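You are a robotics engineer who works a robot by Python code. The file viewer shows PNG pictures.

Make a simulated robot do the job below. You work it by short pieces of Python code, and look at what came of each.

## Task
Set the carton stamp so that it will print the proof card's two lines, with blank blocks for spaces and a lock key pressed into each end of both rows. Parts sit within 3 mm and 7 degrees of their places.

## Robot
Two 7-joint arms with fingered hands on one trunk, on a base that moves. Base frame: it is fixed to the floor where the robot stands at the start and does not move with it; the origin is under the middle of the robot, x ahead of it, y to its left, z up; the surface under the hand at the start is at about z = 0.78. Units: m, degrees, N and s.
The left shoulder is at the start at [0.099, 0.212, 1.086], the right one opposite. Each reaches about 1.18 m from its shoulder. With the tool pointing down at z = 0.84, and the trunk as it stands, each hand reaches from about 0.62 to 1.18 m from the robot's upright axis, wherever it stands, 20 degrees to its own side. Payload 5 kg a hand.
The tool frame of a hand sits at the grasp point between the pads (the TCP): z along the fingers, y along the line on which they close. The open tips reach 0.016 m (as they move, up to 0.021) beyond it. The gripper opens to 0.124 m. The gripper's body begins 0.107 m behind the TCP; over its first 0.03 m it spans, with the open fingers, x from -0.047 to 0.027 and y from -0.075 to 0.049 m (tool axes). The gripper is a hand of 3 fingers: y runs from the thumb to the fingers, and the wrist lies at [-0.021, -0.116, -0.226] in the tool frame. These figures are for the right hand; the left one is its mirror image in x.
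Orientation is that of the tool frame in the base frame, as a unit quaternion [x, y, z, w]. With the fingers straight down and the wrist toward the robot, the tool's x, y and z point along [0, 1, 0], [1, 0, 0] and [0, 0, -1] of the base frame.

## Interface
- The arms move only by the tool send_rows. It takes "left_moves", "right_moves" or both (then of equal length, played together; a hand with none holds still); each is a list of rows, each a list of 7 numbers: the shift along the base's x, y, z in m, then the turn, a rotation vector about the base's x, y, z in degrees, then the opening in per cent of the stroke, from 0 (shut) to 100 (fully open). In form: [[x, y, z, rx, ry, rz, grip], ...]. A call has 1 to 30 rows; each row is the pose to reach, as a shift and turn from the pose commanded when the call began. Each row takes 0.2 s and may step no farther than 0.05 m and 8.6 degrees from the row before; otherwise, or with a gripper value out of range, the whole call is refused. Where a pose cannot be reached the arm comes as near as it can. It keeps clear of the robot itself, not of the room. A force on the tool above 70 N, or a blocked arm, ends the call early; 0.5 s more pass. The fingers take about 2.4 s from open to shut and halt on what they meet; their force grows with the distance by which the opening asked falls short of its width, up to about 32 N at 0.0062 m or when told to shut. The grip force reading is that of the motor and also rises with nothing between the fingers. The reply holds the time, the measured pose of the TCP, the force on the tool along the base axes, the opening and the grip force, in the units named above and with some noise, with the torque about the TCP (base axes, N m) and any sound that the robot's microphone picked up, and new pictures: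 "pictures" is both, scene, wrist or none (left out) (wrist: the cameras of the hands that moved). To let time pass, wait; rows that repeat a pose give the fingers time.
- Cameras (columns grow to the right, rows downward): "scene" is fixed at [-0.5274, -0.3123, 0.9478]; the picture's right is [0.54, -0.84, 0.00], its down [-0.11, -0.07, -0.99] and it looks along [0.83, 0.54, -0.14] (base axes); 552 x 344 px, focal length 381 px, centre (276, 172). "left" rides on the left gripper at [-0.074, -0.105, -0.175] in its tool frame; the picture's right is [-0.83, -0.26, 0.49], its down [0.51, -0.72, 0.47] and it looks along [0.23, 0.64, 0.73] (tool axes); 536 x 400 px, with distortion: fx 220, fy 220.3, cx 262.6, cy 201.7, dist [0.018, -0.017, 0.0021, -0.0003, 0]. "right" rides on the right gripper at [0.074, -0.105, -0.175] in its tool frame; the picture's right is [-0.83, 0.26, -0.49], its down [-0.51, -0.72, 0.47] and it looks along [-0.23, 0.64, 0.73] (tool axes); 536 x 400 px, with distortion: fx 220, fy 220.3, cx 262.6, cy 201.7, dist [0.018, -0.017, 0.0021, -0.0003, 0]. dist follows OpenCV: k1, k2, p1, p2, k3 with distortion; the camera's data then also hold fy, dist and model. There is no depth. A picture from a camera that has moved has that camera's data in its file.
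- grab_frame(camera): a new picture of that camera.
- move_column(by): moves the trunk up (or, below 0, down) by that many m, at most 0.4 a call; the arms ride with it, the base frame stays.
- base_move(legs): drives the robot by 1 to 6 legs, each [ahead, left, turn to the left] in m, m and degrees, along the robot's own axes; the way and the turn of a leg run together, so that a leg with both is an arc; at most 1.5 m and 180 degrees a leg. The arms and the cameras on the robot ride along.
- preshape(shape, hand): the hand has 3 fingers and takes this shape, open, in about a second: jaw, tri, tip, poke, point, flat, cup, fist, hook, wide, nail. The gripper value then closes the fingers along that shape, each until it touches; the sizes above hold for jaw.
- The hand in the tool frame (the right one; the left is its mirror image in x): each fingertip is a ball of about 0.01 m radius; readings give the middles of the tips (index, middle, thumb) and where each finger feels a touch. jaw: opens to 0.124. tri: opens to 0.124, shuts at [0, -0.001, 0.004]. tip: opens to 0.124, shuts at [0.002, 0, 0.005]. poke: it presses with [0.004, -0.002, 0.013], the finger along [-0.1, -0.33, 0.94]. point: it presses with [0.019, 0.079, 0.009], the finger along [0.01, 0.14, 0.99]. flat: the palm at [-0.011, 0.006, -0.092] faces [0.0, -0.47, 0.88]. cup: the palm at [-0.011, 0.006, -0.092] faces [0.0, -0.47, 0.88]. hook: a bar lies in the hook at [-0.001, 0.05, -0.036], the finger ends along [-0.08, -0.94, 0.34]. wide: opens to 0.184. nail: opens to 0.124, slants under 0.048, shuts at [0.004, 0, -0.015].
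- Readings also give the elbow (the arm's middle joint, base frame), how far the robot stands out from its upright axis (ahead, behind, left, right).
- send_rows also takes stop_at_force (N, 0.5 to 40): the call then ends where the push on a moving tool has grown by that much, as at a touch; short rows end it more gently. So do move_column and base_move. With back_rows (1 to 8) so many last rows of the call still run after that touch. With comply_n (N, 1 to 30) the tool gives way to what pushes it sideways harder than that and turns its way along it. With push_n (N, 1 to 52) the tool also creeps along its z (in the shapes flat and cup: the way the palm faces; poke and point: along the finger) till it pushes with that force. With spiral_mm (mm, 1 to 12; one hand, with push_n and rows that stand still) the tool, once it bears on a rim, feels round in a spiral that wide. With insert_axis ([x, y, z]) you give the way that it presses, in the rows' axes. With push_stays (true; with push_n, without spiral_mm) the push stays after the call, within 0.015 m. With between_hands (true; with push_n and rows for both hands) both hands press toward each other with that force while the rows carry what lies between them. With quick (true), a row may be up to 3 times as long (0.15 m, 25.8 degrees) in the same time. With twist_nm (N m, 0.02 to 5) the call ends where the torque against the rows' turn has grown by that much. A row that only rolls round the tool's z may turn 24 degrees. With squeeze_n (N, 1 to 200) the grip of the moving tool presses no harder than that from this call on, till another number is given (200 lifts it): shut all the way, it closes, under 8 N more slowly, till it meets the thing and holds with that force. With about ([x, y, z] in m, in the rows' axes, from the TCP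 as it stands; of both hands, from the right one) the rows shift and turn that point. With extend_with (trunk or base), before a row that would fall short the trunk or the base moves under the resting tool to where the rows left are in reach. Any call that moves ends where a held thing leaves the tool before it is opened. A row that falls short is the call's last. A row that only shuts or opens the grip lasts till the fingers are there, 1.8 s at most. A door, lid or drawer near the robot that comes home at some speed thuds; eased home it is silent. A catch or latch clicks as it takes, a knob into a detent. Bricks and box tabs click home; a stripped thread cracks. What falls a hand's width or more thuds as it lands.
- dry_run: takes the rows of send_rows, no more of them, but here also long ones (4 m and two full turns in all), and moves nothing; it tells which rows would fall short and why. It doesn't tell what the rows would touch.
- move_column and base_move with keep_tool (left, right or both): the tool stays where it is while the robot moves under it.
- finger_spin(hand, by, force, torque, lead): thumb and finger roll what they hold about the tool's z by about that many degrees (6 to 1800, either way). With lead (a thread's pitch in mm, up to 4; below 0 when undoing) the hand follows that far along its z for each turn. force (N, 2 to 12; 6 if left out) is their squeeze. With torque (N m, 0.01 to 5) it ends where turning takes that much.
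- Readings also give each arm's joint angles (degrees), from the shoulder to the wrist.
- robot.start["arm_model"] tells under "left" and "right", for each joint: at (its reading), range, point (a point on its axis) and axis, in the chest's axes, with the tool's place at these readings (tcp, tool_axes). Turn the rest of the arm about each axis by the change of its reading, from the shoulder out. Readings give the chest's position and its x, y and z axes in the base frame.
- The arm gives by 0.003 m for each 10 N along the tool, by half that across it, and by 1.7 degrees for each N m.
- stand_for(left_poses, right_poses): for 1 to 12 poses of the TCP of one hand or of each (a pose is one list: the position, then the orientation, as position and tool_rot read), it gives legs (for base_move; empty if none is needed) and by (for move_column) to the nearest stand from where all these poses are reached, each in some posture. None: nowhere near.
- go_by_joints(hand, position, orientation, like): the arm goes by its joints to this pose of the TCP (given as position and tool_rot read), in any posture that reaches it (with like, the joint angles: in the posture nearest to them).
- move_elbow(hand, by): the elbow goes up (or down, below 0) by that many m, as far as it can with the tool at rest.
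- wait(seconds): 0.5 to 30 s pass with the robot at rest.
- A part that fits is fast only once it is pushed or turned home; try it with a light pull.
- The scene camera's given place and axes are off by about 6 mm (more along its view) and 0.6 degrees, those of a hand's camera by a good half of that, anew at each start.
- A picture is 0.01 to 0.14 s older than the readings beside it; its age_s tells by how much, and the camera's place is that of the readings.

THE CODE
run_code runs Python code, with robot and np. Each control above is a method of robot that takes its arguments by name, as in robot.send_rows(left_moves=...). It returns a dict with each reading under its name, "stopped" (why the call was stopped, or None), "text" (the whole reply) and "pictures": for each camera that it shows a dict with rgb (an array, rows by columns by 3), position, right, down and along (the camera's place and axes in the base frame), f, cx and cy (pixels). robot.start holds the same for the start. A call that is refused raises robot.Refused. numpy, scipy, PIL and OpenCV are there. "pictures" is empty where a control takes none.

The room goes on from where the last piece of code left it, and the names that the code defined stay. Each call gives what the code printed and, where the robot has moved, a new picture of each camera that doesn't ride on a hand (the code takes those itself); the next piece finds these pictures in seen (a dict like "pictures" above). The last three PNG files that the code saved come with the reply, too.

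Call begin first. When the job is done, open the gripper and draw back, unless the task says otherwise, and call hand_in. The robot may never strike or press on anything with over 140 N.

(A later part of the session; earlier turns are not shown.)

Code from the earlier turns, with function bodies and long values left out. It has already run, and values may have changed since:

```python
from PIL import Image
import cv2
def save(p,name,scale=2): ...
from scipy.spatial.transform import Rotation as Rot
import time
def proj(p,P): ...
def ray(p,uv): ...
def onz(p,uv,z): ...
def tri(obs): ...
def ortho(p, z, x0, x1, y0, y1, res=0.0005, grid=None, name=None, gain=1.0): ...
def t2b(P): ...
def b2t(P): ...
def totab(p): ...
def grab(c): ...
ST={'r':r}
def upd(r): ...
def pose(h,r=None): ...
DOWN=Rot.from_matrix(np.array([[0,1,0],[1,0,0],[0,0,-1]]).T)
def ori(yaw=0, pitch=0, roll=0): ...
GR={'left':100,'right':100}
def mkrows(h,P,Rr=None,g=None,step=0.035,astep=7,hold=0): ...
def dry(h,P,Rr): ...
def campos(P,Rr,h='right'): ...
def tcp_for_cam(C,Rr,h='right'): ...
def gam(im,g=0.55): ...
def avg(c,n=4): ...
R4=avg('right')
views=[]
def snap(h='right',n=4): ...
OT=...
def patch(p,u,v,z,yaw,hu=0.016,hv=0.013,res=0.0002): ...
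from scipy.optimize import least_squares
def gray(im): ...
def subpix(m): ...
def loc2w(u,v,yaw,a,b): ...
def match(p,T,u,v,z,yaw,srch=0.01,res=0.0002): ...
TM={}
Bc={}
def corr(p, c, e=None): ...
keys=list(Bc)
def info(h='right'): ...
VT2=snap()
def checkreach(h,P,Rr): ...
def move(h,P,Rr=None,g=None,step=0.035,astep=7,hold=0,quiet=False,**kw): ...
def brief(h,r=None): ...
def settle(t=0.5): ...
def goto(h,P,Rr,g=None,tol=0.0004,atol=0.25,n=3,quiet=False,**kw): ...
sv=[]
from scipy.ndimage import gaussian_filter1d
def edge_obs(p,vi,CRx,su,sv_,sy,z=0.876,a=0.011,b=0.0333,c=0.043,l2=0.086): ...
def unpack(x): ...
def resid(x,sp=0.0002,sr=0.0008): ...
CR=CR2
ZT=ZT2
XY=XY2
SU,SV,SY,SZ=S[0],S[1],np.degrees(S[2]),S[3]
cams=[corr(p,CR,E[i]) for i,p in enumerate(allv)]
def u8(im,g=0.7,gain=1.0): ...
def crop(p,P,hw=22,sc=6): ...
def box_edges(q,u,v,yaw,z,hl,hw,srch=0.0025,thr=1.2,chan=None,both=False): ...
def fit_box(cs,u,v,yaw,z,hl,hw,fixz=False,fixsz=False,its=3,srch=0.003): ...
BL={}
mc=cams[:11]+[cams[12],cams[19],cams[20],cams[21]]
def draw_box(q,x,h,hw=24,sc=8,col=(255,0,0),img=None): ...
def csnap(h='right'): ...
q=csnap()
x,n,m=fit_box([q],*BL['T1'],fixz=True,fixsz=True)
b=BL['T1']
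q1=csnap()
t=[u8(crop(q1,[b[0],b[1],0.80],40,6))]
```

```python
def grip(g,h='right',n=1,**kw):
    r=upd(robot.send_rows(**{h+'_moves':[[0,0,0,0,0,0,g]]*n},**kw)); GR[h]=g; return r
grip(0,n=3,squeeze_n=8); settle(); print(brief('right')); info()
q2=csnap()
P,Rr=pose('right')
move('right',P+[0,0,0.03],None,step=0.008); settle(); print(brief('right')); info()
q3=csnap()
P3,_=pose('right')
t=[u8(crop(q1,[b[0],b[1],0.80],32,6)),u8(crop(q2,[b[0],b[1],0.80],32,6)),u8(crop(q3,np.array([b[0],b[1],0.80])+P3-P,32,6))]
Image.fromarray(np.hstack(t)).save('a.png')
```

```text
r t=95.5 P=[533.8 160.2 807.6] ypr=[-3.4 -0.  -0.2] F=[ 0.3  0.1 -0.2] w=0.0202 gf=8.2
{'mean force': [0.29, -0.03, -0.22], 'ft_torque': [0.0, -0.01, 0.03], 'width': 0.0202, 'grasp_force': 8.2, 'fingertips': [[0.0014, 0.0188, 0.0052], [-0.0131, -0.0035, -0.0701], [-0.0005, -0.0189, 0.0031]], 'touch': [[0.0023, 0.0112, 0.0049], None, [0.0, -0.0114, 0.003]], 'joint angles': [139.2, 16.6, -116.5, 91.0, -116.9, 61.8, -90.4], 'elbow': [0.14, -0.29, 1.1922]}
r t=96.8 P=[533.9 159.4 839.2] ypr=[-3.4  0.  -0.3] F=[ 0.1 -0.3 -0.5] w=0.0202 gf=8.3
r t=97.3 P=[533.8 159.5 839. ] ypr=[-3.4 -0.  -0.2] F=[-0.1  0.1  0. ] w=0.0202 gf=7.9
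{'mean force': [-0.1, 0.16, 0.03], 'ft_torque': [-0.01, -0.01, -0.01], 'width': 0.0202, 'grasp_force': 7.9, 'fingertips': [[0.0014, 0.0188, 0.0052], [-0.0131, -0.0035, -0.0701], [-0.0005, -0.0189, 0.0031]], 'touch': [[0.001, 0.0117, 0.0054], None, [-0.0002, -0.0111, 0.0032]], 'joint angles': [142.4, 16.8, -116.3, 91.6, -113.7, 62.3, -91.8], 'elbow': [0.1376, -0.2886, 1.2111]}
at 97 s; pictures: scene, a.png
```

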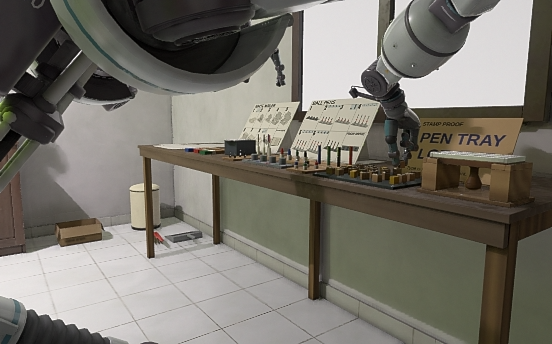

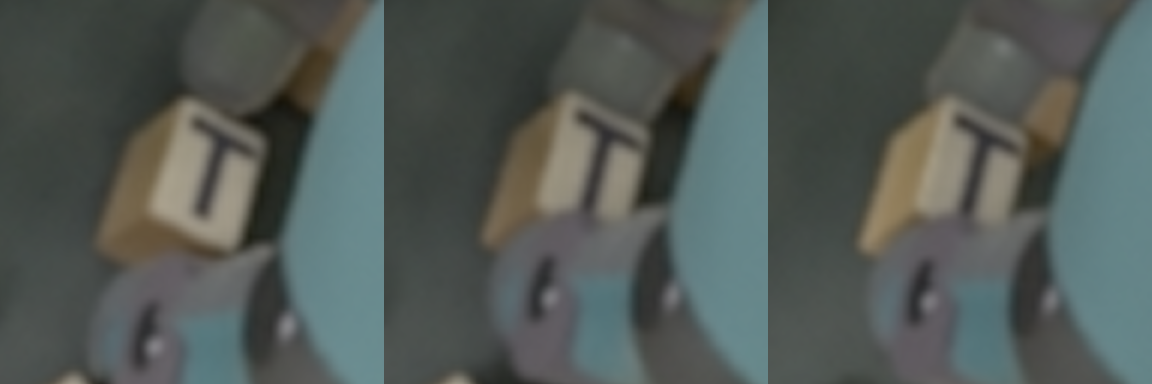

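```python
from scipy.ndimage import map_coordinates
def toolcam(c=None):
    # camera in the 'hand frame' (a: along pinch toward index, b: left, c: up) i.e. table axes when the tool is at ori(0,0)
    pass
def inhand_cam(q,P,Rr):
    H=(Rr*DOWN.inv()).as_matrix()
    o=dict(q); o['position']=H.T@(q['position']-P)
    for k in ['right','down','along']: o[k]=H.T@q[k]
    return o
P,Rr=pose('right'); HC=inhand_cam(q3,P,Rr); print({k:np.round(HC[k],4) for k in ['position','right','down','along']})
def hcam(q):
    o=dict(HC); o['rgb']=q['rgb']; return o
def blockpts(x,L):
    # x: centre of top face (3), yaw, pitch, roll in degrees
    return x[:3]+Rot.from_euler('ZYX',x[3:6],degrees=True).apply(L)
def fit_hand(q,x0,hw=0.008,h=0.02,hl=0.011,prior=(0.0005,0.003,0.0007,5,2,6),show=False,its=3):
    c=hcam(q); img=np.asarray(c['rgb']).astype(float); x=np.array(x0,float); x0=x.copy()
    E_=[([hl,hw-0.002,0],[hl,-hw+0.002,0],[1,0,0],4),([hl-0.002,-hw,0],[-0.002,-hw,0],[0,-1,0],6),
        ([hl-0.002,hw,-h],[-hl+0.004,hw,-h],[0,0,-1],7),([hl,hw,-0.005],[hl,hw,-h+0.003],[1,0,0],5),([hl-0.002,hw,0],[-hl+0.004,hw,0],[0,0,-1],6)]
    for it in range(its):
        O=[]
        for ei,(A,B,out,n) in enumerate(E_):
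            A=np.array(A);B=np.array(B)
            pa,pb=proj(c,blockpts(x,A)),proj(c,blockpts(x,B)); tt=(pb-pa)/np.linalg.norm(pb-pa); nn=np.array([-tt[1],tt[0]])
            if (proj(c,blockpts(x,A+0.002*np.array(out)))-pa)@nn<0: nn=-nn
            for s in np.linspace(0,1,n):
                L=A+(B-A)*s; p0=proj(c,blockpts(x,L)); R_=3.0 if it==0 else 1.6
                if ei in(0,4): R_=min(R_,2.0)
                ds=np.arange(-R_-1,R_+1.01,0.1)
                prof=0
                for k in(-0.7,0,0.7):
                    pp=p0+ds[:,None]*nn+k*tt
                    ch=img[...,0] if ei in(0,1) else (img[...,0] if ei!=4 else img[...,2]+img[...,1])
                    prof=prof+map_coordinates(ch,[pp[:,1],pp[:,0]],order=3,mode='nearest') if False else prof+cv2.remap(ch.astype(np.float32),pp[None,:,0].astype(np.float32),pp[None,:,1].astype(np.float32),cv2.INTER_CUBIC)[0]
                g=-gaussian_filter1d(prof/3,3,order=1,mode='nearest')
                j=np.argmax(g[10:-10])+10
                if j in(10,len(g)-11) or g[j]<0.5: continue
                w=np.clip(g-0.6*g[j],0,None); w[:max(0,j-10)]=0; w[j+10:]=0
                O.append((L,p0+nn*(w*ds).sum()/w.sum(),nn,ei))
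        Ls=np.array([o[0] for o in O]); ps=np.array([o[1] for o in O]); ns=np.array([o[2] for o in O]); ws=np.array([[0.35,0.2,0.2,0.25,0.4][o[3]] for o in O])
        f=lambda x: np.concatenate([((proj(c,blockpts(x,Ls))-ps)*ns).sum(1)/ws,(x-x0)/np.array(prior)])
        s=least_squares(f,x,loss='soft_l1',x_scale=[1e-3]*3+[1]*3); x=s.x
    im=None
    if show:
        sc=10;hw_=22; c0=proj(c,[0,0,-0.008]); im=u8(crop(c,[0,0,-0.008],hw_,sc)).copy()
        for o in O: cv2.circle(im,tuple(np.round((o[1]-c0+hw_)*sc).astype(int)),2,(0,255,0),-1)
        for dz in(0,-h):
            for a,b_ in[(1,1),(1,-1),(-1,-1),(-1,1)]:
                cv2.circle(im,tuple(np.round((proj(c,blockpts(x,np.array([a*hl,b_*hw,dz])))-c0+hw_)*sc).astype(int)),3,(255,0,0),-1)
    return x,len(O),np.sqrt(np.mean((s.fun[:len(O)]*ws)**2)),im
def ph(x): return np.round(x*np.array([1000]*3+[1]*3),1)
t=[]
for qq in(q1,q2,q3):
    x,n,e,im=fit_hand(qq,[0,0.0005,-0.0003,0,0,0],show=True); print(ph(x),n,round(e,2)); t.append(im)
Image.fromarray(np.hstack(t)).save('a.png')
```

```text
{'position': array([-0.1094,  0.0753,  0.1751]), 'right': array([ 0.2559, -0.8323,  0.4918]), 'down': array([-0.7263, -0.5012, -0.4703]), 'along': array([ 0.638 , -0.2369, -0.7327])}
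[-2.   2.1 -0.5 -0.5  0.6 -0. ] 28 0.18
[-0.9  2.3 -0.4  1.   0.4 -0.2] 28 0.22
[-1.   2.4 -0.3  0.8  0.3 -0.2] 28 0.23
at 97 s; pictures: a.png
```

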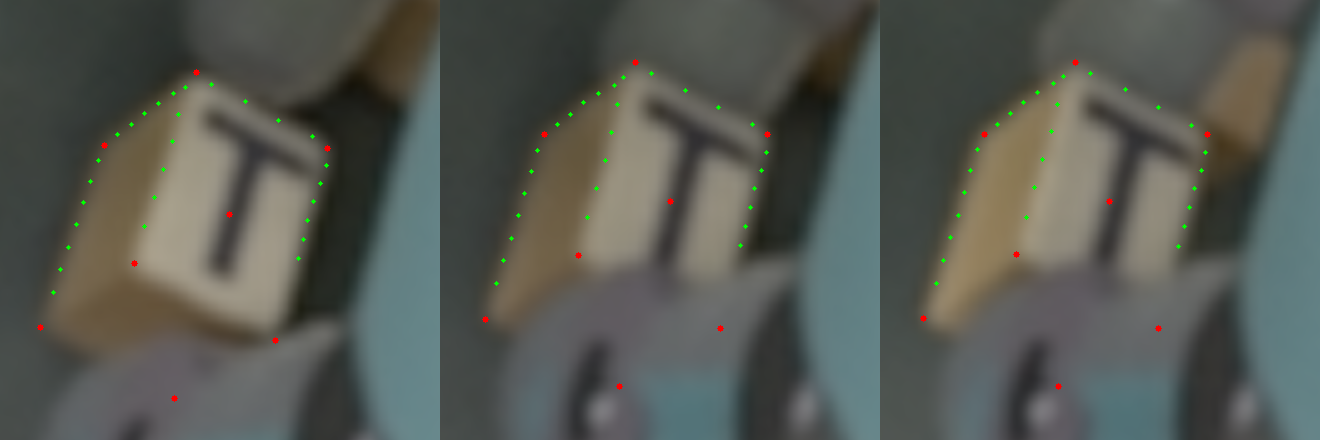

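```python
def s2w(a,b): return np.array(loc2w(SU,SV,SY,a,b))
def w2s(u,v): return np.array(loc2w(0,0,-SY,u-SU,v-SV))
ROW=0.0221
xh=x.copy()
def tcp_over(a,b,z,xh,h=0.02):
    # TCP so that the middle of the held block's lower face is over stamp point (a,b)
    yaw=SY-xh[3]
    bot=blockpts(xh,np.array([0,0,-h]))
    du,dv=loc2w(0,0,yaw,bot[0],bot[1]); w=s2w(a,b)
    return np.array([w[0]-du,w[1]-dv,z]),ori(yaw,0)
P,Rr=pose('right')
move('right',[P[0],P[1],0.92],None)
Pt,Rt=tcp_over(ROW,0.008,0.92,xh)
goto('right',Pt,Rt,n=0)
Pt[2]=0.898
goto('right',Pt,Rt); print(Pt); info()
q4=csnap()
x,n,e,im=fit_hand(q4,xh,show=True); print(ph(x),n,round(e,2))
def stamp_view(q,z=None,name=None,res=0.0002,a=(-0.05,0.05),b=(-0.095,0.095),lines=True):
    z=SZ if z is None else z
    c=s2w((a[0]+a[1])/2,(b[0]+b[1])/2)
    im=u8(patch(q,c[0],c[1],z,SY,(a[1]-a[0])/2,(b[1]-b[0])/2,res)).copy()
    if lines:
        for aa in(0.0109,0.0333,-0.0109,-0.0333,0.0423,-0.0423):
            r_=int(round((a[1]-aa)/res))
            if 0<=r_<im.shape[0]: im[r_,::8]=[255,0,0]; im[r_,1::8]=[255,0,0]
        for bb in(0.0787,-0.0787):
            c_=int(round((b[1]-bb)/res))
            if 0<=c_<im.shape[1]: im[::8,c_]=[255,0,0]; im[1::8,c_]=[255,0,0]
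    if name: Image.fromarray(im).save(name)
    return im
stamp_view(q4,name='b.png'); Image.fromarray(im).save('a.png')
```

```text
r t=98.3 P=[533.9 158.2 920.8] ypr=[-3.4 -0.1 -0.2] F=[-0.7  0.7  1.2] w=0.0202 gf=7.5
r t=101.3 P=[507.8 -62.2 920.8] ypr=[-1.9  0.1  0.1] F=[ 0.1 -0.2 -0. ] w=0.0202 gf=8.1
r t=106.1 P=[507.8 -61.9 898.8] ypr=[-2.   0.3  0. ] F=[ 0.3 -0.3 -0.2] w=0.0202 gf=7.5
[ 0.50835589 -0.06134587  0.898     ]
{'mean force': [0.18, -0.36, -0.2], 'ft_torque': [0.01, -0.02, 0.02], 'width': 0.0202, 'grasp_force': 7.5, 'fingertips': [[0.0014, 0.0188, 0.0052], [-0.0131, -0.0035, -0.0701], [-0.0005, -0.0189, 0.0031]], 'touch': [[0.0019, 0.0106, 0.0047], None, [0.0, -0.0109, 0.003]], 'joint angles': [149.1, 41.9, -118.2, 104.6, -112.3, 58.7, -106.8], 'elbow': [-0.0258, -0.4309, 1.2339]}
[-1.   2.7 -0.4  0.6  0.2 -1.2] 28 0.23
at 106 s; pictures: scene, b.png, a.png
```

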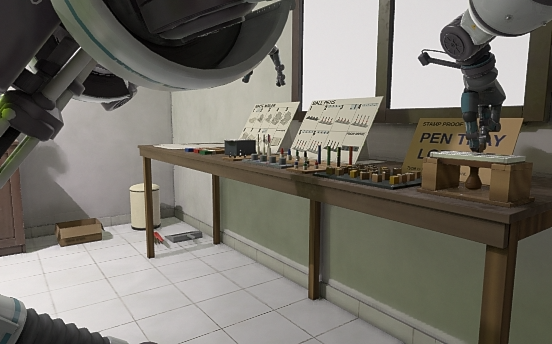

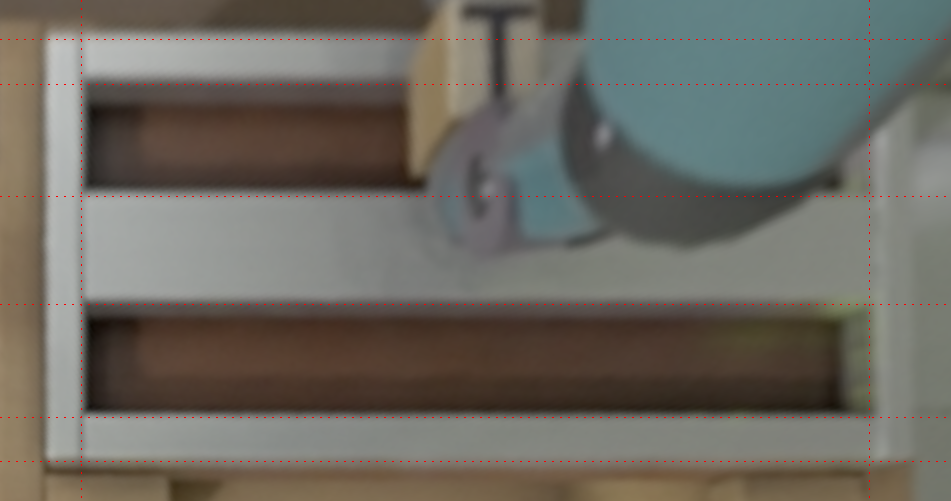

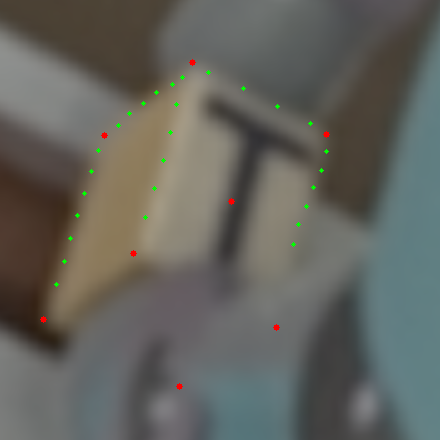

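```python
def rel(d,dr=(0,0,0),n=None,step=0.001,h='right',g=None,hold=0,quiet=False,**kw):
    d=np.asarray(d,float); dr=np.asarray(dr,float)
    n=n or max(1,int(np.ceil(np.linalg.norm(d)/step-1e-6)),int(np.ceil(np.linalg.norm(dr)/6)))
    g=GR[h] if g is None else g
    rows=[[float(t) for t in [*(t2b(d)*(i/n)),*(t2b(dr)*(i/n)),g]] for i in range(1,n+1)]
    rows+=[rows[-1]]*hold
    r=upd(robot.send_rows(**{h+'_moves':rows},**kw)); GR[h]=g
    extra=[l for l in r['text'].split('\n') if l.strip() and not any(l.startswith(s) for s in ['time_s','left_','right_','trunk travel','robot x','stands out','chest ','right joints allow','left joints allow','stopped in row'])]
    if extra: print('  >>',' | '.join(extra))
    if not quiet: print(brief(h))
    return r
for i in range(4):
    r=rel([0,0,-0.002],stop_at_force=2.5,hold=0,quiet=True); st=r['stopped']; settle(); print(brief('right'),bool(st),ST['r'].get('right_touch'))
    if st: break
q5=csnap()
x,n,e,im=fit_hand(q5,xh,show=True); print(ph(x),n,round(e,2))
stamp_view(q5,name='b.png'); Image.fromarray(im).save('a.png')
```

```text
r t=107.3 P=[508.7 -61.6 896.9] ypr=[-2.   0.3  0. ] F=[ 0.   0.3 -0.3] w=0.0202 gf=7.9 False [[0.0013, 0.0106, 0.0045], None, [0.0, -0.0118, 0.0034]]
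r t=108.5 P=[508.1 -60.3 893.6] ypr=[-2.   0.2 -0. ] F=[-0.2  0.3  0.2] w=0.0202 gf=8.1 False [[0.0014, 0.0109, 0.0053], None, [-0.0002, -0.011, 0.0032]]
r t=109.7 P=[508.1 -60.8 892.8] ypr=[-2.   0.2 -0. ] F=[-0.6  0.1 -0.1] w=0.0202 gf=8.3 False [[0.0016, 0.0115, 0.0046], None, [0.0001, -0.0116, 0.0037]]
r t=111.3 P=[507.5 -60.9 893. ] ypr=[-2.   0.2 -0. ] F=[-0.2 -0.2  0.2] w=0.0199 gf=8.1 True [[0.0023, 0.0111, 0.005], None, [0.0012, -0.0109, 0.0032]]
[-0.9  2.7 -0.4  0.   2.1 -1.4] 27 0.26
at 111 s; pictures: scene, b.png, a.png
```

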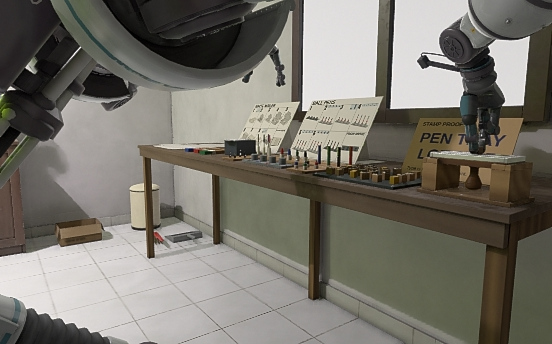

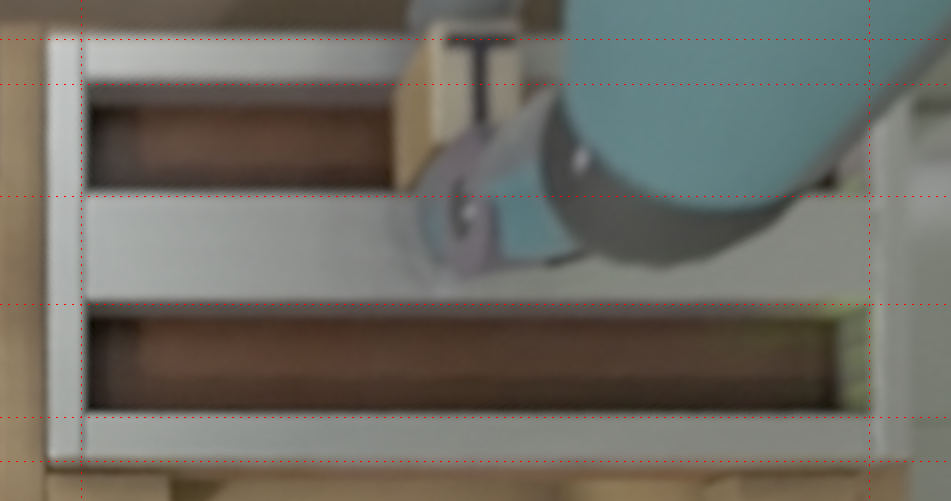

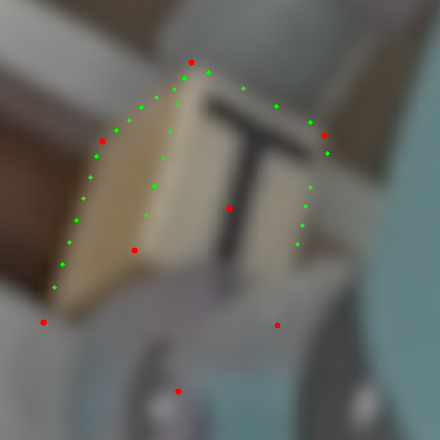

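```python
for i in range(3):
    r=rel([0,0,-0.0015],stop_at_force=4,quiet=True); st=r['stopped']; print('   ',brief('right')); settle(); print(brief('right'),bool(st),ST['r'].get('right_touch'))
    if st or pose('right')[0][2]<0.8897: break
q5=csnap()
x,n,e,im=fit_hand(q5,xh,show=True); print(ph(x),n,round(e,2))
stamp_view(q5,name='b.png'); Image.fromarray(im).save('a.png')
```

```text
r t=111.9 P=[507.7 -60.9 892.8] ypr=[-2.   0.2 -0. ] F=[-1.3  0.5  3. ] w=0.0199 gf=8.1
r t=112.5 P=[507.7 -60.9 892.8] ypr=[-2.   0.3  0. ] F=[-0.9  0.2  4. ] w=0.0199 gf=7.3 False [[0.0026, 0.0112, 0.0046], None, [0.0014, -0.0149, 0.0081]]
    r t=113.0 P=[507.8 -61.1 892.8] ypr=[-2.   0.3  0. ] F=[-0.6 -0.2  5. ] w=0.0199 gf=7.7
r t=113.6 P=[507.8 -61.1 892.7] ypr=[-2.   0.3  0. ] F=[-1.3  0.4  5.7] w=0.0199 gf=8.2 False [[0.0018, 0.0115, 0.0057], None, [0.0024, -0.0159, 0.0092]]
    r t=114.2 P=[508.1 -60.8 892.7] ypr=[-2.   0.3  0.2] F=[-2.2 -0.9  8.1] w=0.0202 gf=7.8
r t=114.7 P=[508.1 -60.8 892.7] ypr=[-2.   0.3  0.2] F=[-2.7 -0.7  7.3] w=0.0202 gf=7.6 False [[0.0018, 0.0104, 0.0056], None, [0.003, -0.0163, 0.0101]]
[-1.1  2.5 -0.5 -0.2  2.8 -1.7] 27 0.27
at 115 s; pictures: scene, b.png, a.png
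```

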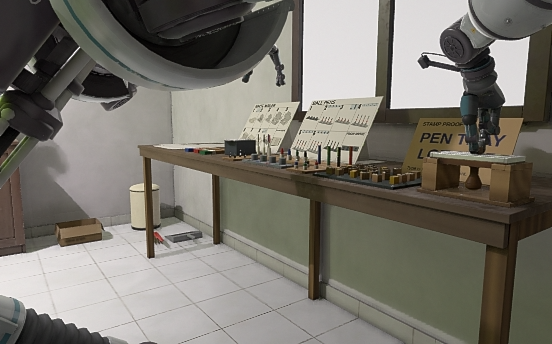

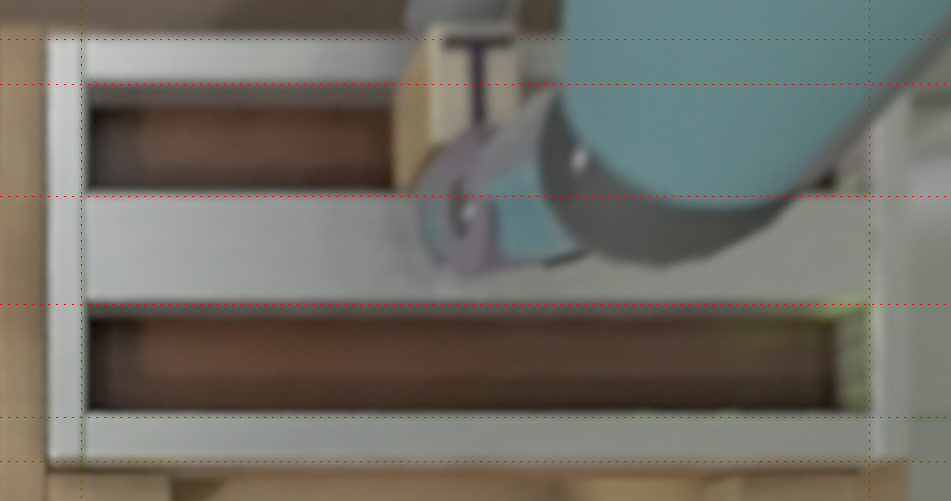

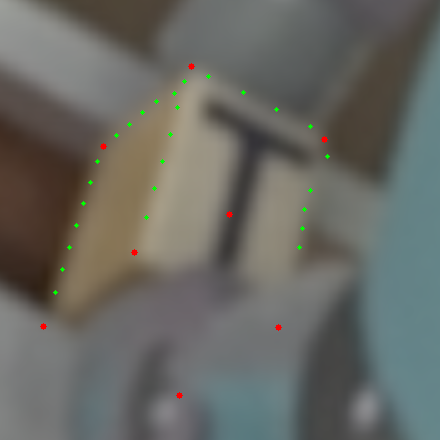

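```python
rel([0,0,0.004]); settle(); print(brief('right'),ST['r'].get('right_touch'))
grip(24,n=2); settle(); print(brief('right')); info()
q6=csnap()
rel([0,0,0.03],step=0.008); settle()
q7=csnap()
x,n,e,im=fit_hand(q6,xh+[0,0,-0.006,0,0,0],show=True,prior=(0.002,0.003,0.003,5,2,6)); print(ph(x),n,round(e,2))
Image.fromarray(np.vstack([stamp_view(q6),stamp_view(q7)])).save('b.png'); Image.fromarray(im).save('a.png')
```

```text
r t=115.7 P=[508.  -60.8 892.8] ypr=[-2.   0.3  0. ] F=[1.3 0.3 2.4] w=0.0202 gf=7.9
r t=116.2 P=[508.  -60.8 892.8] ypr=[-2.   0.2 -0. ] F=[-0.8 -0.4  1.9] w=0.0202 gf=8.4 [[0.0021, 0.0113, 0.0057], None, [0.0023, -0.0139, 0.0075]]
r t=118.1 P=[508.7 -60.5 891.4] ypr=[-2.   0.2 -0. ] F=[ 1.2 -0.1  3.1] w=0.0286 gf=0.1
{'mean force': [1.07, -0.52, 3.07], 'ft_torque': [0.03, 0.02, -0.02], 'width': 0.0286, 'grasp_force': 0.1, 'fingertips': [[0.0024, 0.0227, 0.0061], [-0.0131, -0.0035, -0.0701], [0.0003, -0.0251, 0.0029]], 'touch': [None, None, [0.0057, -0.0291, 0.0153]], 'joint angles': [148.4, 41.9, -118.1, 104.6, -112.9, 58.6, -106.4], 'elbow': [-0.0207, -0.4319, 1.229]}
r t=119.3 P=[508.3 -60.3 920.1] ypr=[-2.   0.2 -0. ] F=[-0.9 -0.1 -0.3] w=0.0284 gf=0.0
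[-1.5  2.  -6.7 -0.   2.1 -0.9] 26 0.31
at 120 s; pictures: scene, b.png, a.png
```

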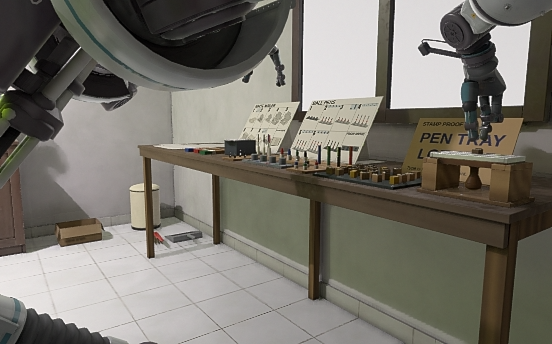

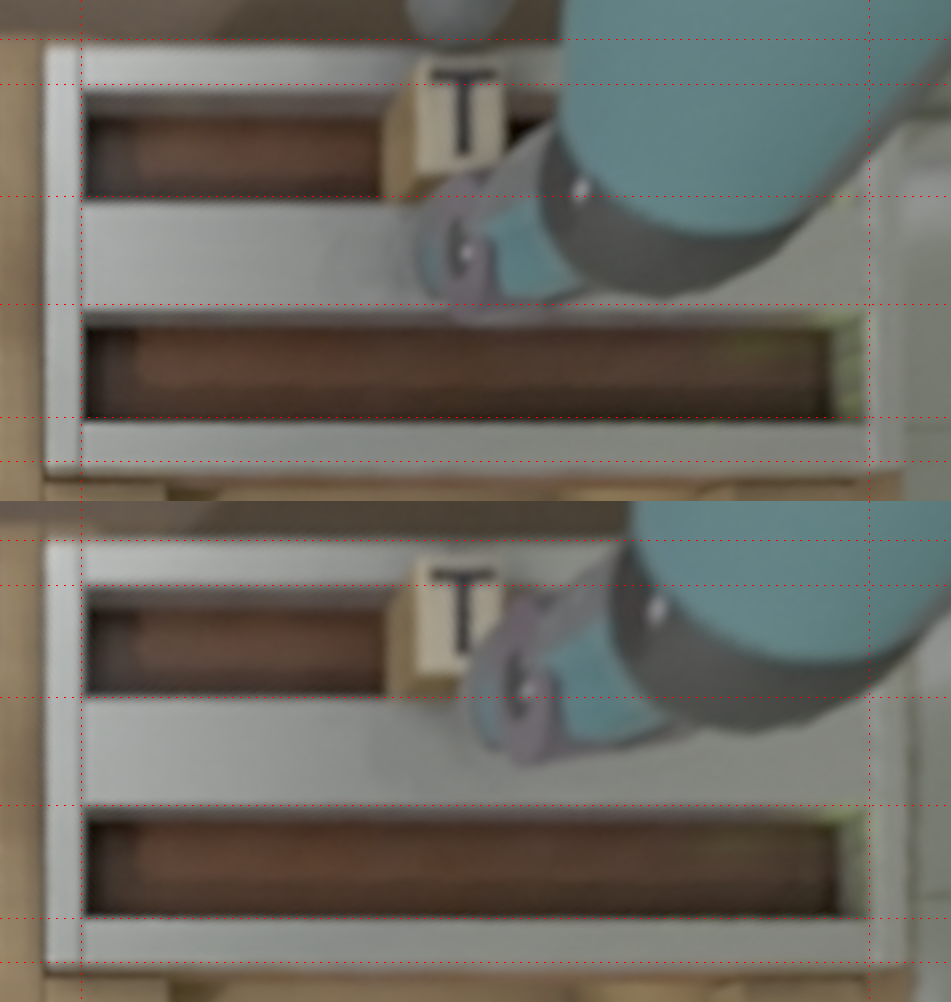

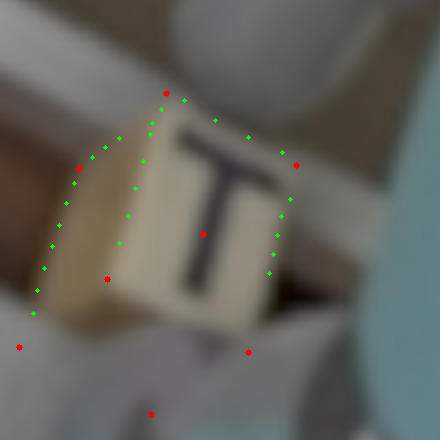

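```python
goto('right',[0.49,-0.16,0.93],ori(0,25),n=0); sA=snap()
goto('right',[0.50,-0.165,0.925],ori(0,0),n=0); sB=snap()
cal=[]
move('right',[0.48,0.05,0.95],ori(0,0),quiet=True)
for (P,y,pt,rl) in [([0.50,0.13,0.87],0,0,0),([0.50,0.13,0.95],0,0,0),([0.46,0.13,0.87],0,30,0),([0.54,0.15,0.88],0,-15,0),([0.50,0.16,0.88],0,10,22),([0.50,0.16,0.88],0,10,-22),
    ([0.55,0.18,0.87],40,10,0),([0.44,0.17,0.87],-45,0,0),([0.44,0.17,0.87],-45,25,0),([0.40,0.22,0.87],-90,0,0),([0.42,0.22,0.88],-90,20,0),([0.42,0.24,0.88],-90,0,-20),([0.42,0.27,0.87],-130,0,0),([0.44,0.20,0.90],-60,0,0),([0.48,0.20,0.86],0,0,0)]:
    try:
        goto('right',P,ori(y,pt,rl),n=0); settle(); cal.append(snap())
    except Exception as e: print(str(e)[:200])
Image.fromarray(np.vstack([stamp_view(corr(sA,CR)),stamp_view(corr(sB,CR))])).save('b.png')
```

```text
r t=121.5 P=[ 489.5 -159.9  930.7] ypr=[ 0.1 24.8  0.3] F=[ 0.1 -0.1  0.5] w=0.0284 gf=0.1
r t=123.2 P=[ 501.1 -164.   925.2] ypr=[-0.3  0.4 -0.2] F=[ 0.1 -0.2  0.3] w=0.0284 gf=0.1
r t=126.8 P=[498.7 128.5 870.5] ypr=[-0.1 -0.   0.3] F=[0.  0.1 0.1] w=0.0284 gf=0.0
r t=128.8 P=[501.6 130.8 952. ] ypr=[ 0.5 -0.3 -0.1] F=[ 0.1 -0.3  0.4] w=0.0284 gf=0.1
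r t=131.2 P=[458.4 130.8 868.2] ypr=[-0.  30.2 -0.1] F=[0.1 0.  0.1] w=0.0284 gf=0.1
r t=134.0 P=[541.2 148.6 880.6] ypr=[ -0.3 -14.8   0.3] F=[-0.1  0.2  0.5] w=0.0284 gf=0.0
r t=136.3 P=[501.2 161.  878.8] ypr=[ 0.1  9.7 21.6] F=[-0.4 -0.2  0.1] w=0.0284 gf=0.0
r t=139.9 P=[499.  160.2 880.6] ypr=[  0.   10.  -21.6] F=[-0.1 -0.1  0.1] w=0.0284 gf=0.2
r t=142.7 P=[549.7 179.6 870.7] ypr=[39.9  9.8 -0.2] F=[-0.2  0.3  0.1] w=0.0284 gf=0.0
r t=147.0 P=[441.4 171.8 868.2] ypr=[-44.9   0.3   0.1] F=[-0.1 -0.1  0. ] w=0.0284 gf=0.2
r t=149.8 P=[438.3 168.7 870.8] ypr=[-44.9  24.9   0.1] F=[ 0.1 -0.1  0.2] w=0.0284 gf=0.1
r t=152.9 P=[401.7 219.7 870.2] ypr=[-90.   -0.4  -0.3] F=[ 0.1  0.1 -0.1] w=0.0284 gf=0.2
r t=155.0 P=[419.4 218.9 879.2] ypr=[-90.   20.1   0.1] F=[ 0.   0.3 -0.1] w=0.0284 gf=0.0
r t=158.2 P=[419.7 241.9 882.2] ypr=[-90.    0.2 -19.9] F=[-0.   0.2 -0.3] w=0.0284 gf=0.1
r t=161.8 P=[419.3 269.8 868.8] ypr=[-1.3e+02 -2.0e-01 -1.0e-01] F=[-0.  -0.1 -0.2] w=0.0284 gf=0.0
r t=165.4 P=[440.8 199.3 900.2] ypr=[-60.2   0.    0. ] F=[ 0.1 -0.1 -0. ] w=0.0284 gf=0.0
r t=168.5 P=[479.3 199.  860.6] ypr=[-0.  -0.   0.3] F=[-0.3 -0.   0.2] w=0.0284 gf=0.0
at 169 s; pictures: scene, b.png
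```

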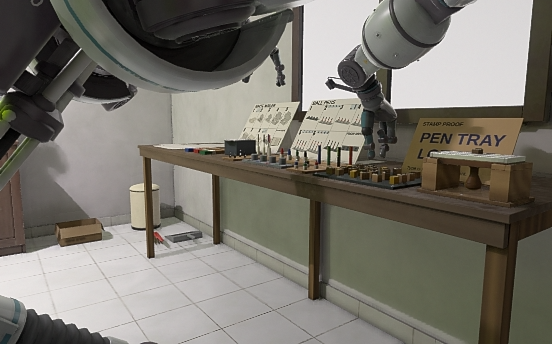

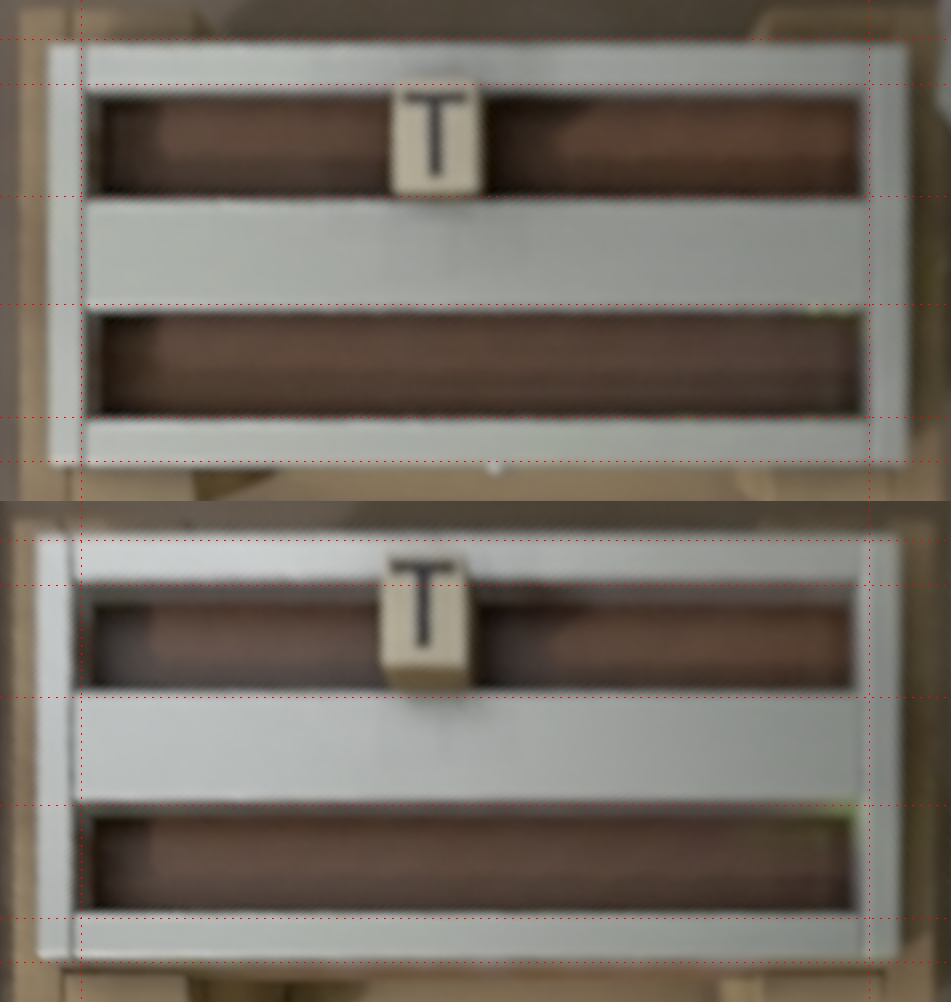

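```python
GP={k:np.array([*XY[i],ZT]) for i,k in enumerate(keys)}
def glyph_obs(q,excl=('T1',),srch=0.004):
    o=[]
    for k in keys:
        if k in excl: continue
        px=proj(q,GP[k])
        if not(15<px[0]<520 and 15<px[1]<385): continue
        uu,vv,s=match(q,TM[k],*GP[k],Bc[k][2],srch)
        if s>0.82: o.append((k,proj(q,[uu,vv,GP[k][2]])))
    return o
def pnp(p,excl=('T1',)):
    q=corr(p,CR); o=glyph_obs(q,excl); X=np.array([GP[k] for k,_ in o]); uv=np.array([u for _,u in o])
    f=lambda e:(proj(corr(p,CR,e),X)-uv).ravel()/0.07
    s=least_squares(f,np.zeros(6),loss='soft_l1',x_scale=0.001)
    return corr(p,CR,s.x),s.x,len(o),s.fun.std()*0.07
def tcp_from_cam(q):
    M=np.stack([q['right'],q['down'],q['along']],1); Mh=np.stack([HC['right'],HC['down'],HC['along']],1)
    H=M@Mh.T
    return q['position']-H@HC['position'],Rot.from_matrix(H)
for p in cal:
    q,e,n,rms=pnp(p); P1,H1=tcp_from_cam(q); P0,H0=tcp_from_cam(corr(p,CR))
    print(np.round(e[:3]*1000,2),np.round(np.degrees(e[3:]),2),n,round(rms,3),'tcp err',np.round((P1-P0)*1000,2))
goto('right',[0.50,0.14,0.86],ori(0,0),n=0)
cum=np.zeros(3)
for d in [(0,0,0),(0,0,-2),(0,0,-2),(0,0,-2),(0.5,0,0),(0.5,0,0),(0.5,0,0),(-0.5,0,0),(-0.5,0,0),(0,1,0),(0,1,0),(0,-1,0),(0,0,0),(0,0,0)]:
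    rel(np.array(d)/1000,quiet=True); settle(); cum+=d
    p=snap(); q,e,n,rms=pnp(p); P1,H1=tcp_from_cam(q); P0,H0=tcp_from_cam(corr(p,CR))
    print(d,'read-cmd',np.round(P0*1000-cum-[500,140,860],2),np.round(H0.as_rotvec(degrees=True),2),'vis-cmd',np.round(P1*1000-cum-[500,140,860],2),np.round(H1.as_rotvec(degrees=True),2))
```

```text
[-0.16  0.22 -0.01] [0.02 0.06 0.09] 16 0.04 tcp err [-0.24  0.46 -0.16]
[-0.38  0.45  0.72] [-0.02  0.15 -0.03] 17 0.043 tcp err [-0.87  0.32  0.46]
[0.47 0.69 0.16] [-0.04 -0.02 -0.05] 15 0.027 tcp err [0.47 0.55 0.21]
[ 0.48 -0.31  1.16] [ 0.06  0.1  -0.08] 14 0.065 tcp err [ 0.15 -0.36  0.83]
[ 0.84 -0.63  0.73] [ 0.02  0.08 -0.06] 14 0.026 tcp err [ 0.56 -0.65  0.62]
[-0.18  0.51 -0.87] [-0.06  0.02  0.05] 16 0.052 tcp err [-0.1   0.42 -0.75]
[-0.07  0.2   0.61] [-0.01  0.06 -0.  ] 17 0.062 tcp err [-0.28  0.16  0.5 ]
[ 1.15 -1.15 -0.22] [0.16 0.13 0.  ] 15 0.065 tcp err [ 0.75 -0.65 -0.65]
[-0.82 -0.59 -0.37] [-0.02 -0.07  0.05] 16 0.043 tcp err [-0.5  -0.68 -0.39]
[-0.26 -0.63 -0.15] [ 0.1   0.05 -0.11] 16 0.089 tcp err [-0.61 -0.18 -0.27]
[-1.68 -0.04 -0.62] [-0.08 -0.17 -0.02] 17 0.052 tcp err [-1.08 -0.31 -0.78]
[0.57 0.62 0.15] [ 0.08  0.18 -0.06] 16 0.082 tcp err [-0.    0.95  0.42]
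[ 1.01 -1.29 -0.3 ] [ 0.14  0.17 -0.04] 16 0.082 tcp err [ 0.48 -0.77 -0.01]
[1.46 0.09 0.19] [ 0.07  0.15 -0.05] 16 0.073 tcp err [0.89 0.31 0.06]
[ 0.03 -0.54  0.34] [-0.05  0.05 -0.09] 14 0.056 tcp err [-0.25 -0.86  0.3 ]
r t=170.4 P=[500.5 141.3 859.8] ypr=[ 0.5  0.2 -0.3] F=[-0.2  0.1  0. ] w=0.0284 gf=0.0
(0, 0, 0) read-cmd [-1.07  1.18 -0.38] [-0.16  0.12  0.52] vis-cmd [-0.5   0.09  0.46] [-0.19  0.25  0.43]
(0, 0, -2) read-cmd [-0.53  1.25  0.64] [-0.06  0.15  0.41] vis-cmd [0.02 0.89 0.25] [-0.19  0.27  0.43]
(0, 0, -2) read-cmd [0.86 0.62 1.03] [-0.24  0.12  0.4 ] vis-cmd [-0.01  0.92  1.3 ] [-0.2   0.26  0.44]
(0, 0, -2) read-cmd [0.65 2.37 0.42] [-0.16  0.17  0.5 ] vis-cmd [-0.02  0.95  0.98] [-0.22  0.27  0.43]
(0.5, 0, 0) read-cmd [ 0.72  0.54 -0.07] [-0.3   0.21  0.36] vis-cmd [0.69 1.18 0.9 ] [-0.24  0.28  0.45]
(0.5, 0, 0) read-cmd [0.05 0.35 0.17] [-0.28  0.18  0.35] vis-cmd [-0.21  0.89  1.18] [-0.24  0.27  0.42]
(0.5, 0, 0) read-cmd [ 0.9  -0.44  1.44] [-0.22  0.1   0.51] vis-cmd [0.13 0.25 1.02] [-0.21  0.25  0.43]
(-0.5, 0, 0) read-cmd [ 1.39 -0.44  1.44] [-0.22  0.09  0.5 ] vis-cmd [0.63 0.24 1.01] [-0.2   0.24  0.43]
(-0.5, 0, 0) read-cmd [0.73 0.56 0.24] [-0.24  0.11  0.41] vis-cmd [0.32 0.87 1.15] [-0.24  0.26  0.43]
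(0, 1, 0) read-cmd [ 0.98  0.   -0.41] [-0.22  0.23  0.52] vis-cmd [0.23 0.5  1.12] [-0.2   0.26  0.44]
(0, 1, 0) read-cmd [0.23 1.25 1.1 ] [-0.21  0.11  0.41] vis-cmd [0.01 0.84 1.07] [-0.2   0.25  0.44]
(0, -1, 0) read-cmd [0.95 1.15 0.71] [-0.15  0.12  0.45] vis-cmd [0.2  0.46 1.06] [-0.2   0.25  0.44]
(0, 0, 0) read-cmd [0.95 1.15 0.7 ] [-0.15  0.12  0.45] vis-cmd [0.18 0.51 1.06] [-0.21  0.25  0.43]
(0, 0, 0) read-cmd [0.94 1.15 0.7 ] [-0.15  0.12  0.45] vis-cmd [0.18 0.5  1.05] [-0.21  0.25  0.43]
at 184 s; pictures: scene
```

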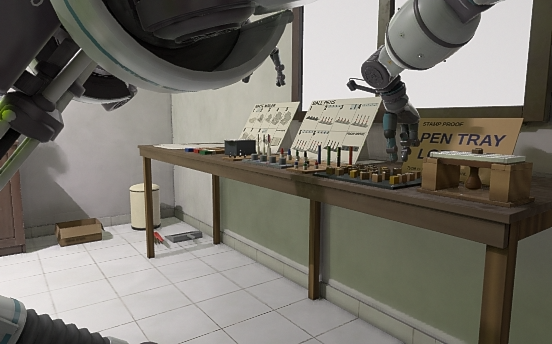

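```python
from scipy.sparse import lil_matrix
AV=views+[R4,sv[6],VT2,q1]+cal
AV[views.__len__()+3]=None; AV=[a for a in AV if a is not None]
OB=[glyph_obs(corr(p,CR)) for p in AV]
print([len(o) for o in OB])
nv=len(AV); kk=[k for k in keys if k!='T1']
idx=[np.array([kk.index(k) for k,_ in o]) for o in OB]; uvs=[np.array([u for _,u in o]) for o in OB]
def corr2(p,c,e):
    # pose error applied about the wrist-ish point: shift plus turn about TCP
    q=corr(p,c); T,_=tcp_from_cam(q); M=Rot.from_rotvec(e[3:]).as_matrix()
    q['position']=T+e[:3]+M@(q['position']-T)
    for k in['right','down','along']: q[k]=M@q[k]
    return q
def res3(x):
    c=x[:6]; E=x[6:6+6*nv].reshape(nv,6); z=x[6+6*nv]; XY_=x[7+6*nv:].reshape(-1,2); X=np.c_[XY_,np.full(len(kk),z)]
    r=[((proj(corr2(p,c,E[i]),X[idx[i]])-uvs[i])/0.08).ravel() for i,p in enumerate(AV)]
    return np.concatenate(r+[c[:3]/0.004,c[3:]/0.008,(E[:,:3]/0.0006).ravel(),(E[:,3:]/0.0012).ravel()])
x0=np.concatenate([CR,np.zeros(6*nv),[ZT],np.ravel([GP[k][:2] for k in kk])])
t0=time.time(); s3=least_squares(res3,x0,loss='soft_l1',f_scale=2,x_scale=0.001,max_nfev=25); print(time.time()-t0)
x=s3.x; C3=x[:6]; E3=x[6:6+6*nv].reshape(nv,6); Z3=x[6+6*nv]; XY3=x[7+6*nv:].reshape(-1,2)
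print(np.round(C3[:3]*1000,2),np.round(np.degrees(C3[3:]),3),Z3,'old',np.round(CR[:3]*1000,2),np.round(np.degrees(CR[3:]),3))
print(E3[:,:3].std(0)*1000,np.degrees(E3[:,3:].std(0)))
sd=np.sqrt(np.diag(np.linalg.inv(s3.jac.T@s3.jac))); print(sd[:6],sd[6+6*nv:][:3])
print(np.round((XY3-np.array([GP[k][:2] for k in kk]))*1000,2))
```

```text
[16, 15, 11, 16, 15, 16, 17, 15, 16, 16, 15, 9, 7, 5, 16, 17, 15, 14, 14, 16, 17, 15, 16, 16, 17, 16, 16, 16, 14]
28.913228750228882
[-1.42  0.67 -4.48] [-0.344  0.119  0.315] 0.8078623457396293 old [-1.67  1.29 -4.01] [-0.275  0.129  0.362]
[0.48755005 0.57576161 0.4246534 ] [0.05152794 0.04186646 0.05027659]
[0.00031412 0.00027691 0.00054363 0.00058561 0.00051682 0.00086008] [0.00054499 0.00026115 0.00029184]
[[ 0.01  0.08]
 [ 0.05  0.15]
 [ 0.17  0.09]
 [ 0.13  0.12]
 [ 0.1   0.08]
 [ 0.14  0.02]
 [ 0.16 -0.08]
 [ 0.06  0.11]
 [ 0.03  0.15]
 [ 0.06  0.07]
 [ 0.08  0.06]
 [ 0.11  0.02]
 [ 0.12 -0.04]
 [ 0.14 -0.13]
 [-0.01  0.18]
 [ 0.05 -0.01]
 [ 0.08 -0.08]]
at 184 s; pictures: none, as the robot has not moved
```

```python
CRold=CR.copy(); CR=C3.copy(); ZT=Z3
for k,xy in zip(kk,XY3): GP[k]=np.array([*xy,ZT])
for k in BL: BL[k]=BL[k]+np.array([0.0001,0.00005,0,0.0003,0,0])
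p=snap(); P,Rr=pose('right'); HC=inhand_cam(corr(p,CR),P,Rr); print(np.round(HC['position'],4))
rel([0,0,0.03],step=0.02)
r=upd(robot.preshape(shape='nail',hand='right')); info()
t=[]
for g in(45,32,26,18,8):
    grip(g,n=1); settle(); r=ST['r']; print(g,r['right_width'],r['right_fingertips'])
    q=csnap(); t.append(u8(crop(hcam(q),[0,0,0],45,4)))
Image.fromarray(np.vstack([np.hstack(t[:3]),np.hstack(t[3:]+[t[0]*0])])).save('a.png')
```

```text
[-0.1083  0.0767  0.1773]
r t=184.6 P=[500.8 142.6 884. ] ypr=[ 0.5  0.3 -0.4] F=[0.6 0.6 0.5] w=0.0284 gf=0.1
{'ft_torque': [0.0, 0.01, 0.0], 'width': 0.1102, 'grasp_force': 0.1, 'fingertips': [[-0.0002, 0.0696, 0.0031], [-0.013, -0.0042, -0.058], [-0.0004, -0.0714, 0.0019]], 'joint angles': [144.7, 21.6, -113.6, 98.2, -112.7, 63.7, -95.4], 'elbow': [0.1051, -0.3197, 1.2369]}
45 0.0572 [[0.0008, 0.0385, -0.0062], [-0.0131, -0.0048, -0.0565], [0.0008, -0.0378, -0.009]]
32 0.0395 [[0.0042, 0.0295, -0.0146], [-0.0131, -0.0048, -0.0565], [0.004, -0.0303, -0.0158]]
26 0.0321 [[0.0039, 0.0265, -0.0148], [-0.0131, -0.0048, -0.0565], [0.0029, -0.0272, -0.0163]]
18 0.0226 [[0.0045, 0.0215, -0.0148], [-0.0131, -0.0048, -0.0565], [0.0035, -0.0221, -0.0158]]
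8 0.0099 [[0.0064, 0.0154, -0.0147], [-0.0131, -0.0048, -0.0565], [0.0029, -0.0157, -0.0168]]
at 195 s; pictures: scene, a.png
```

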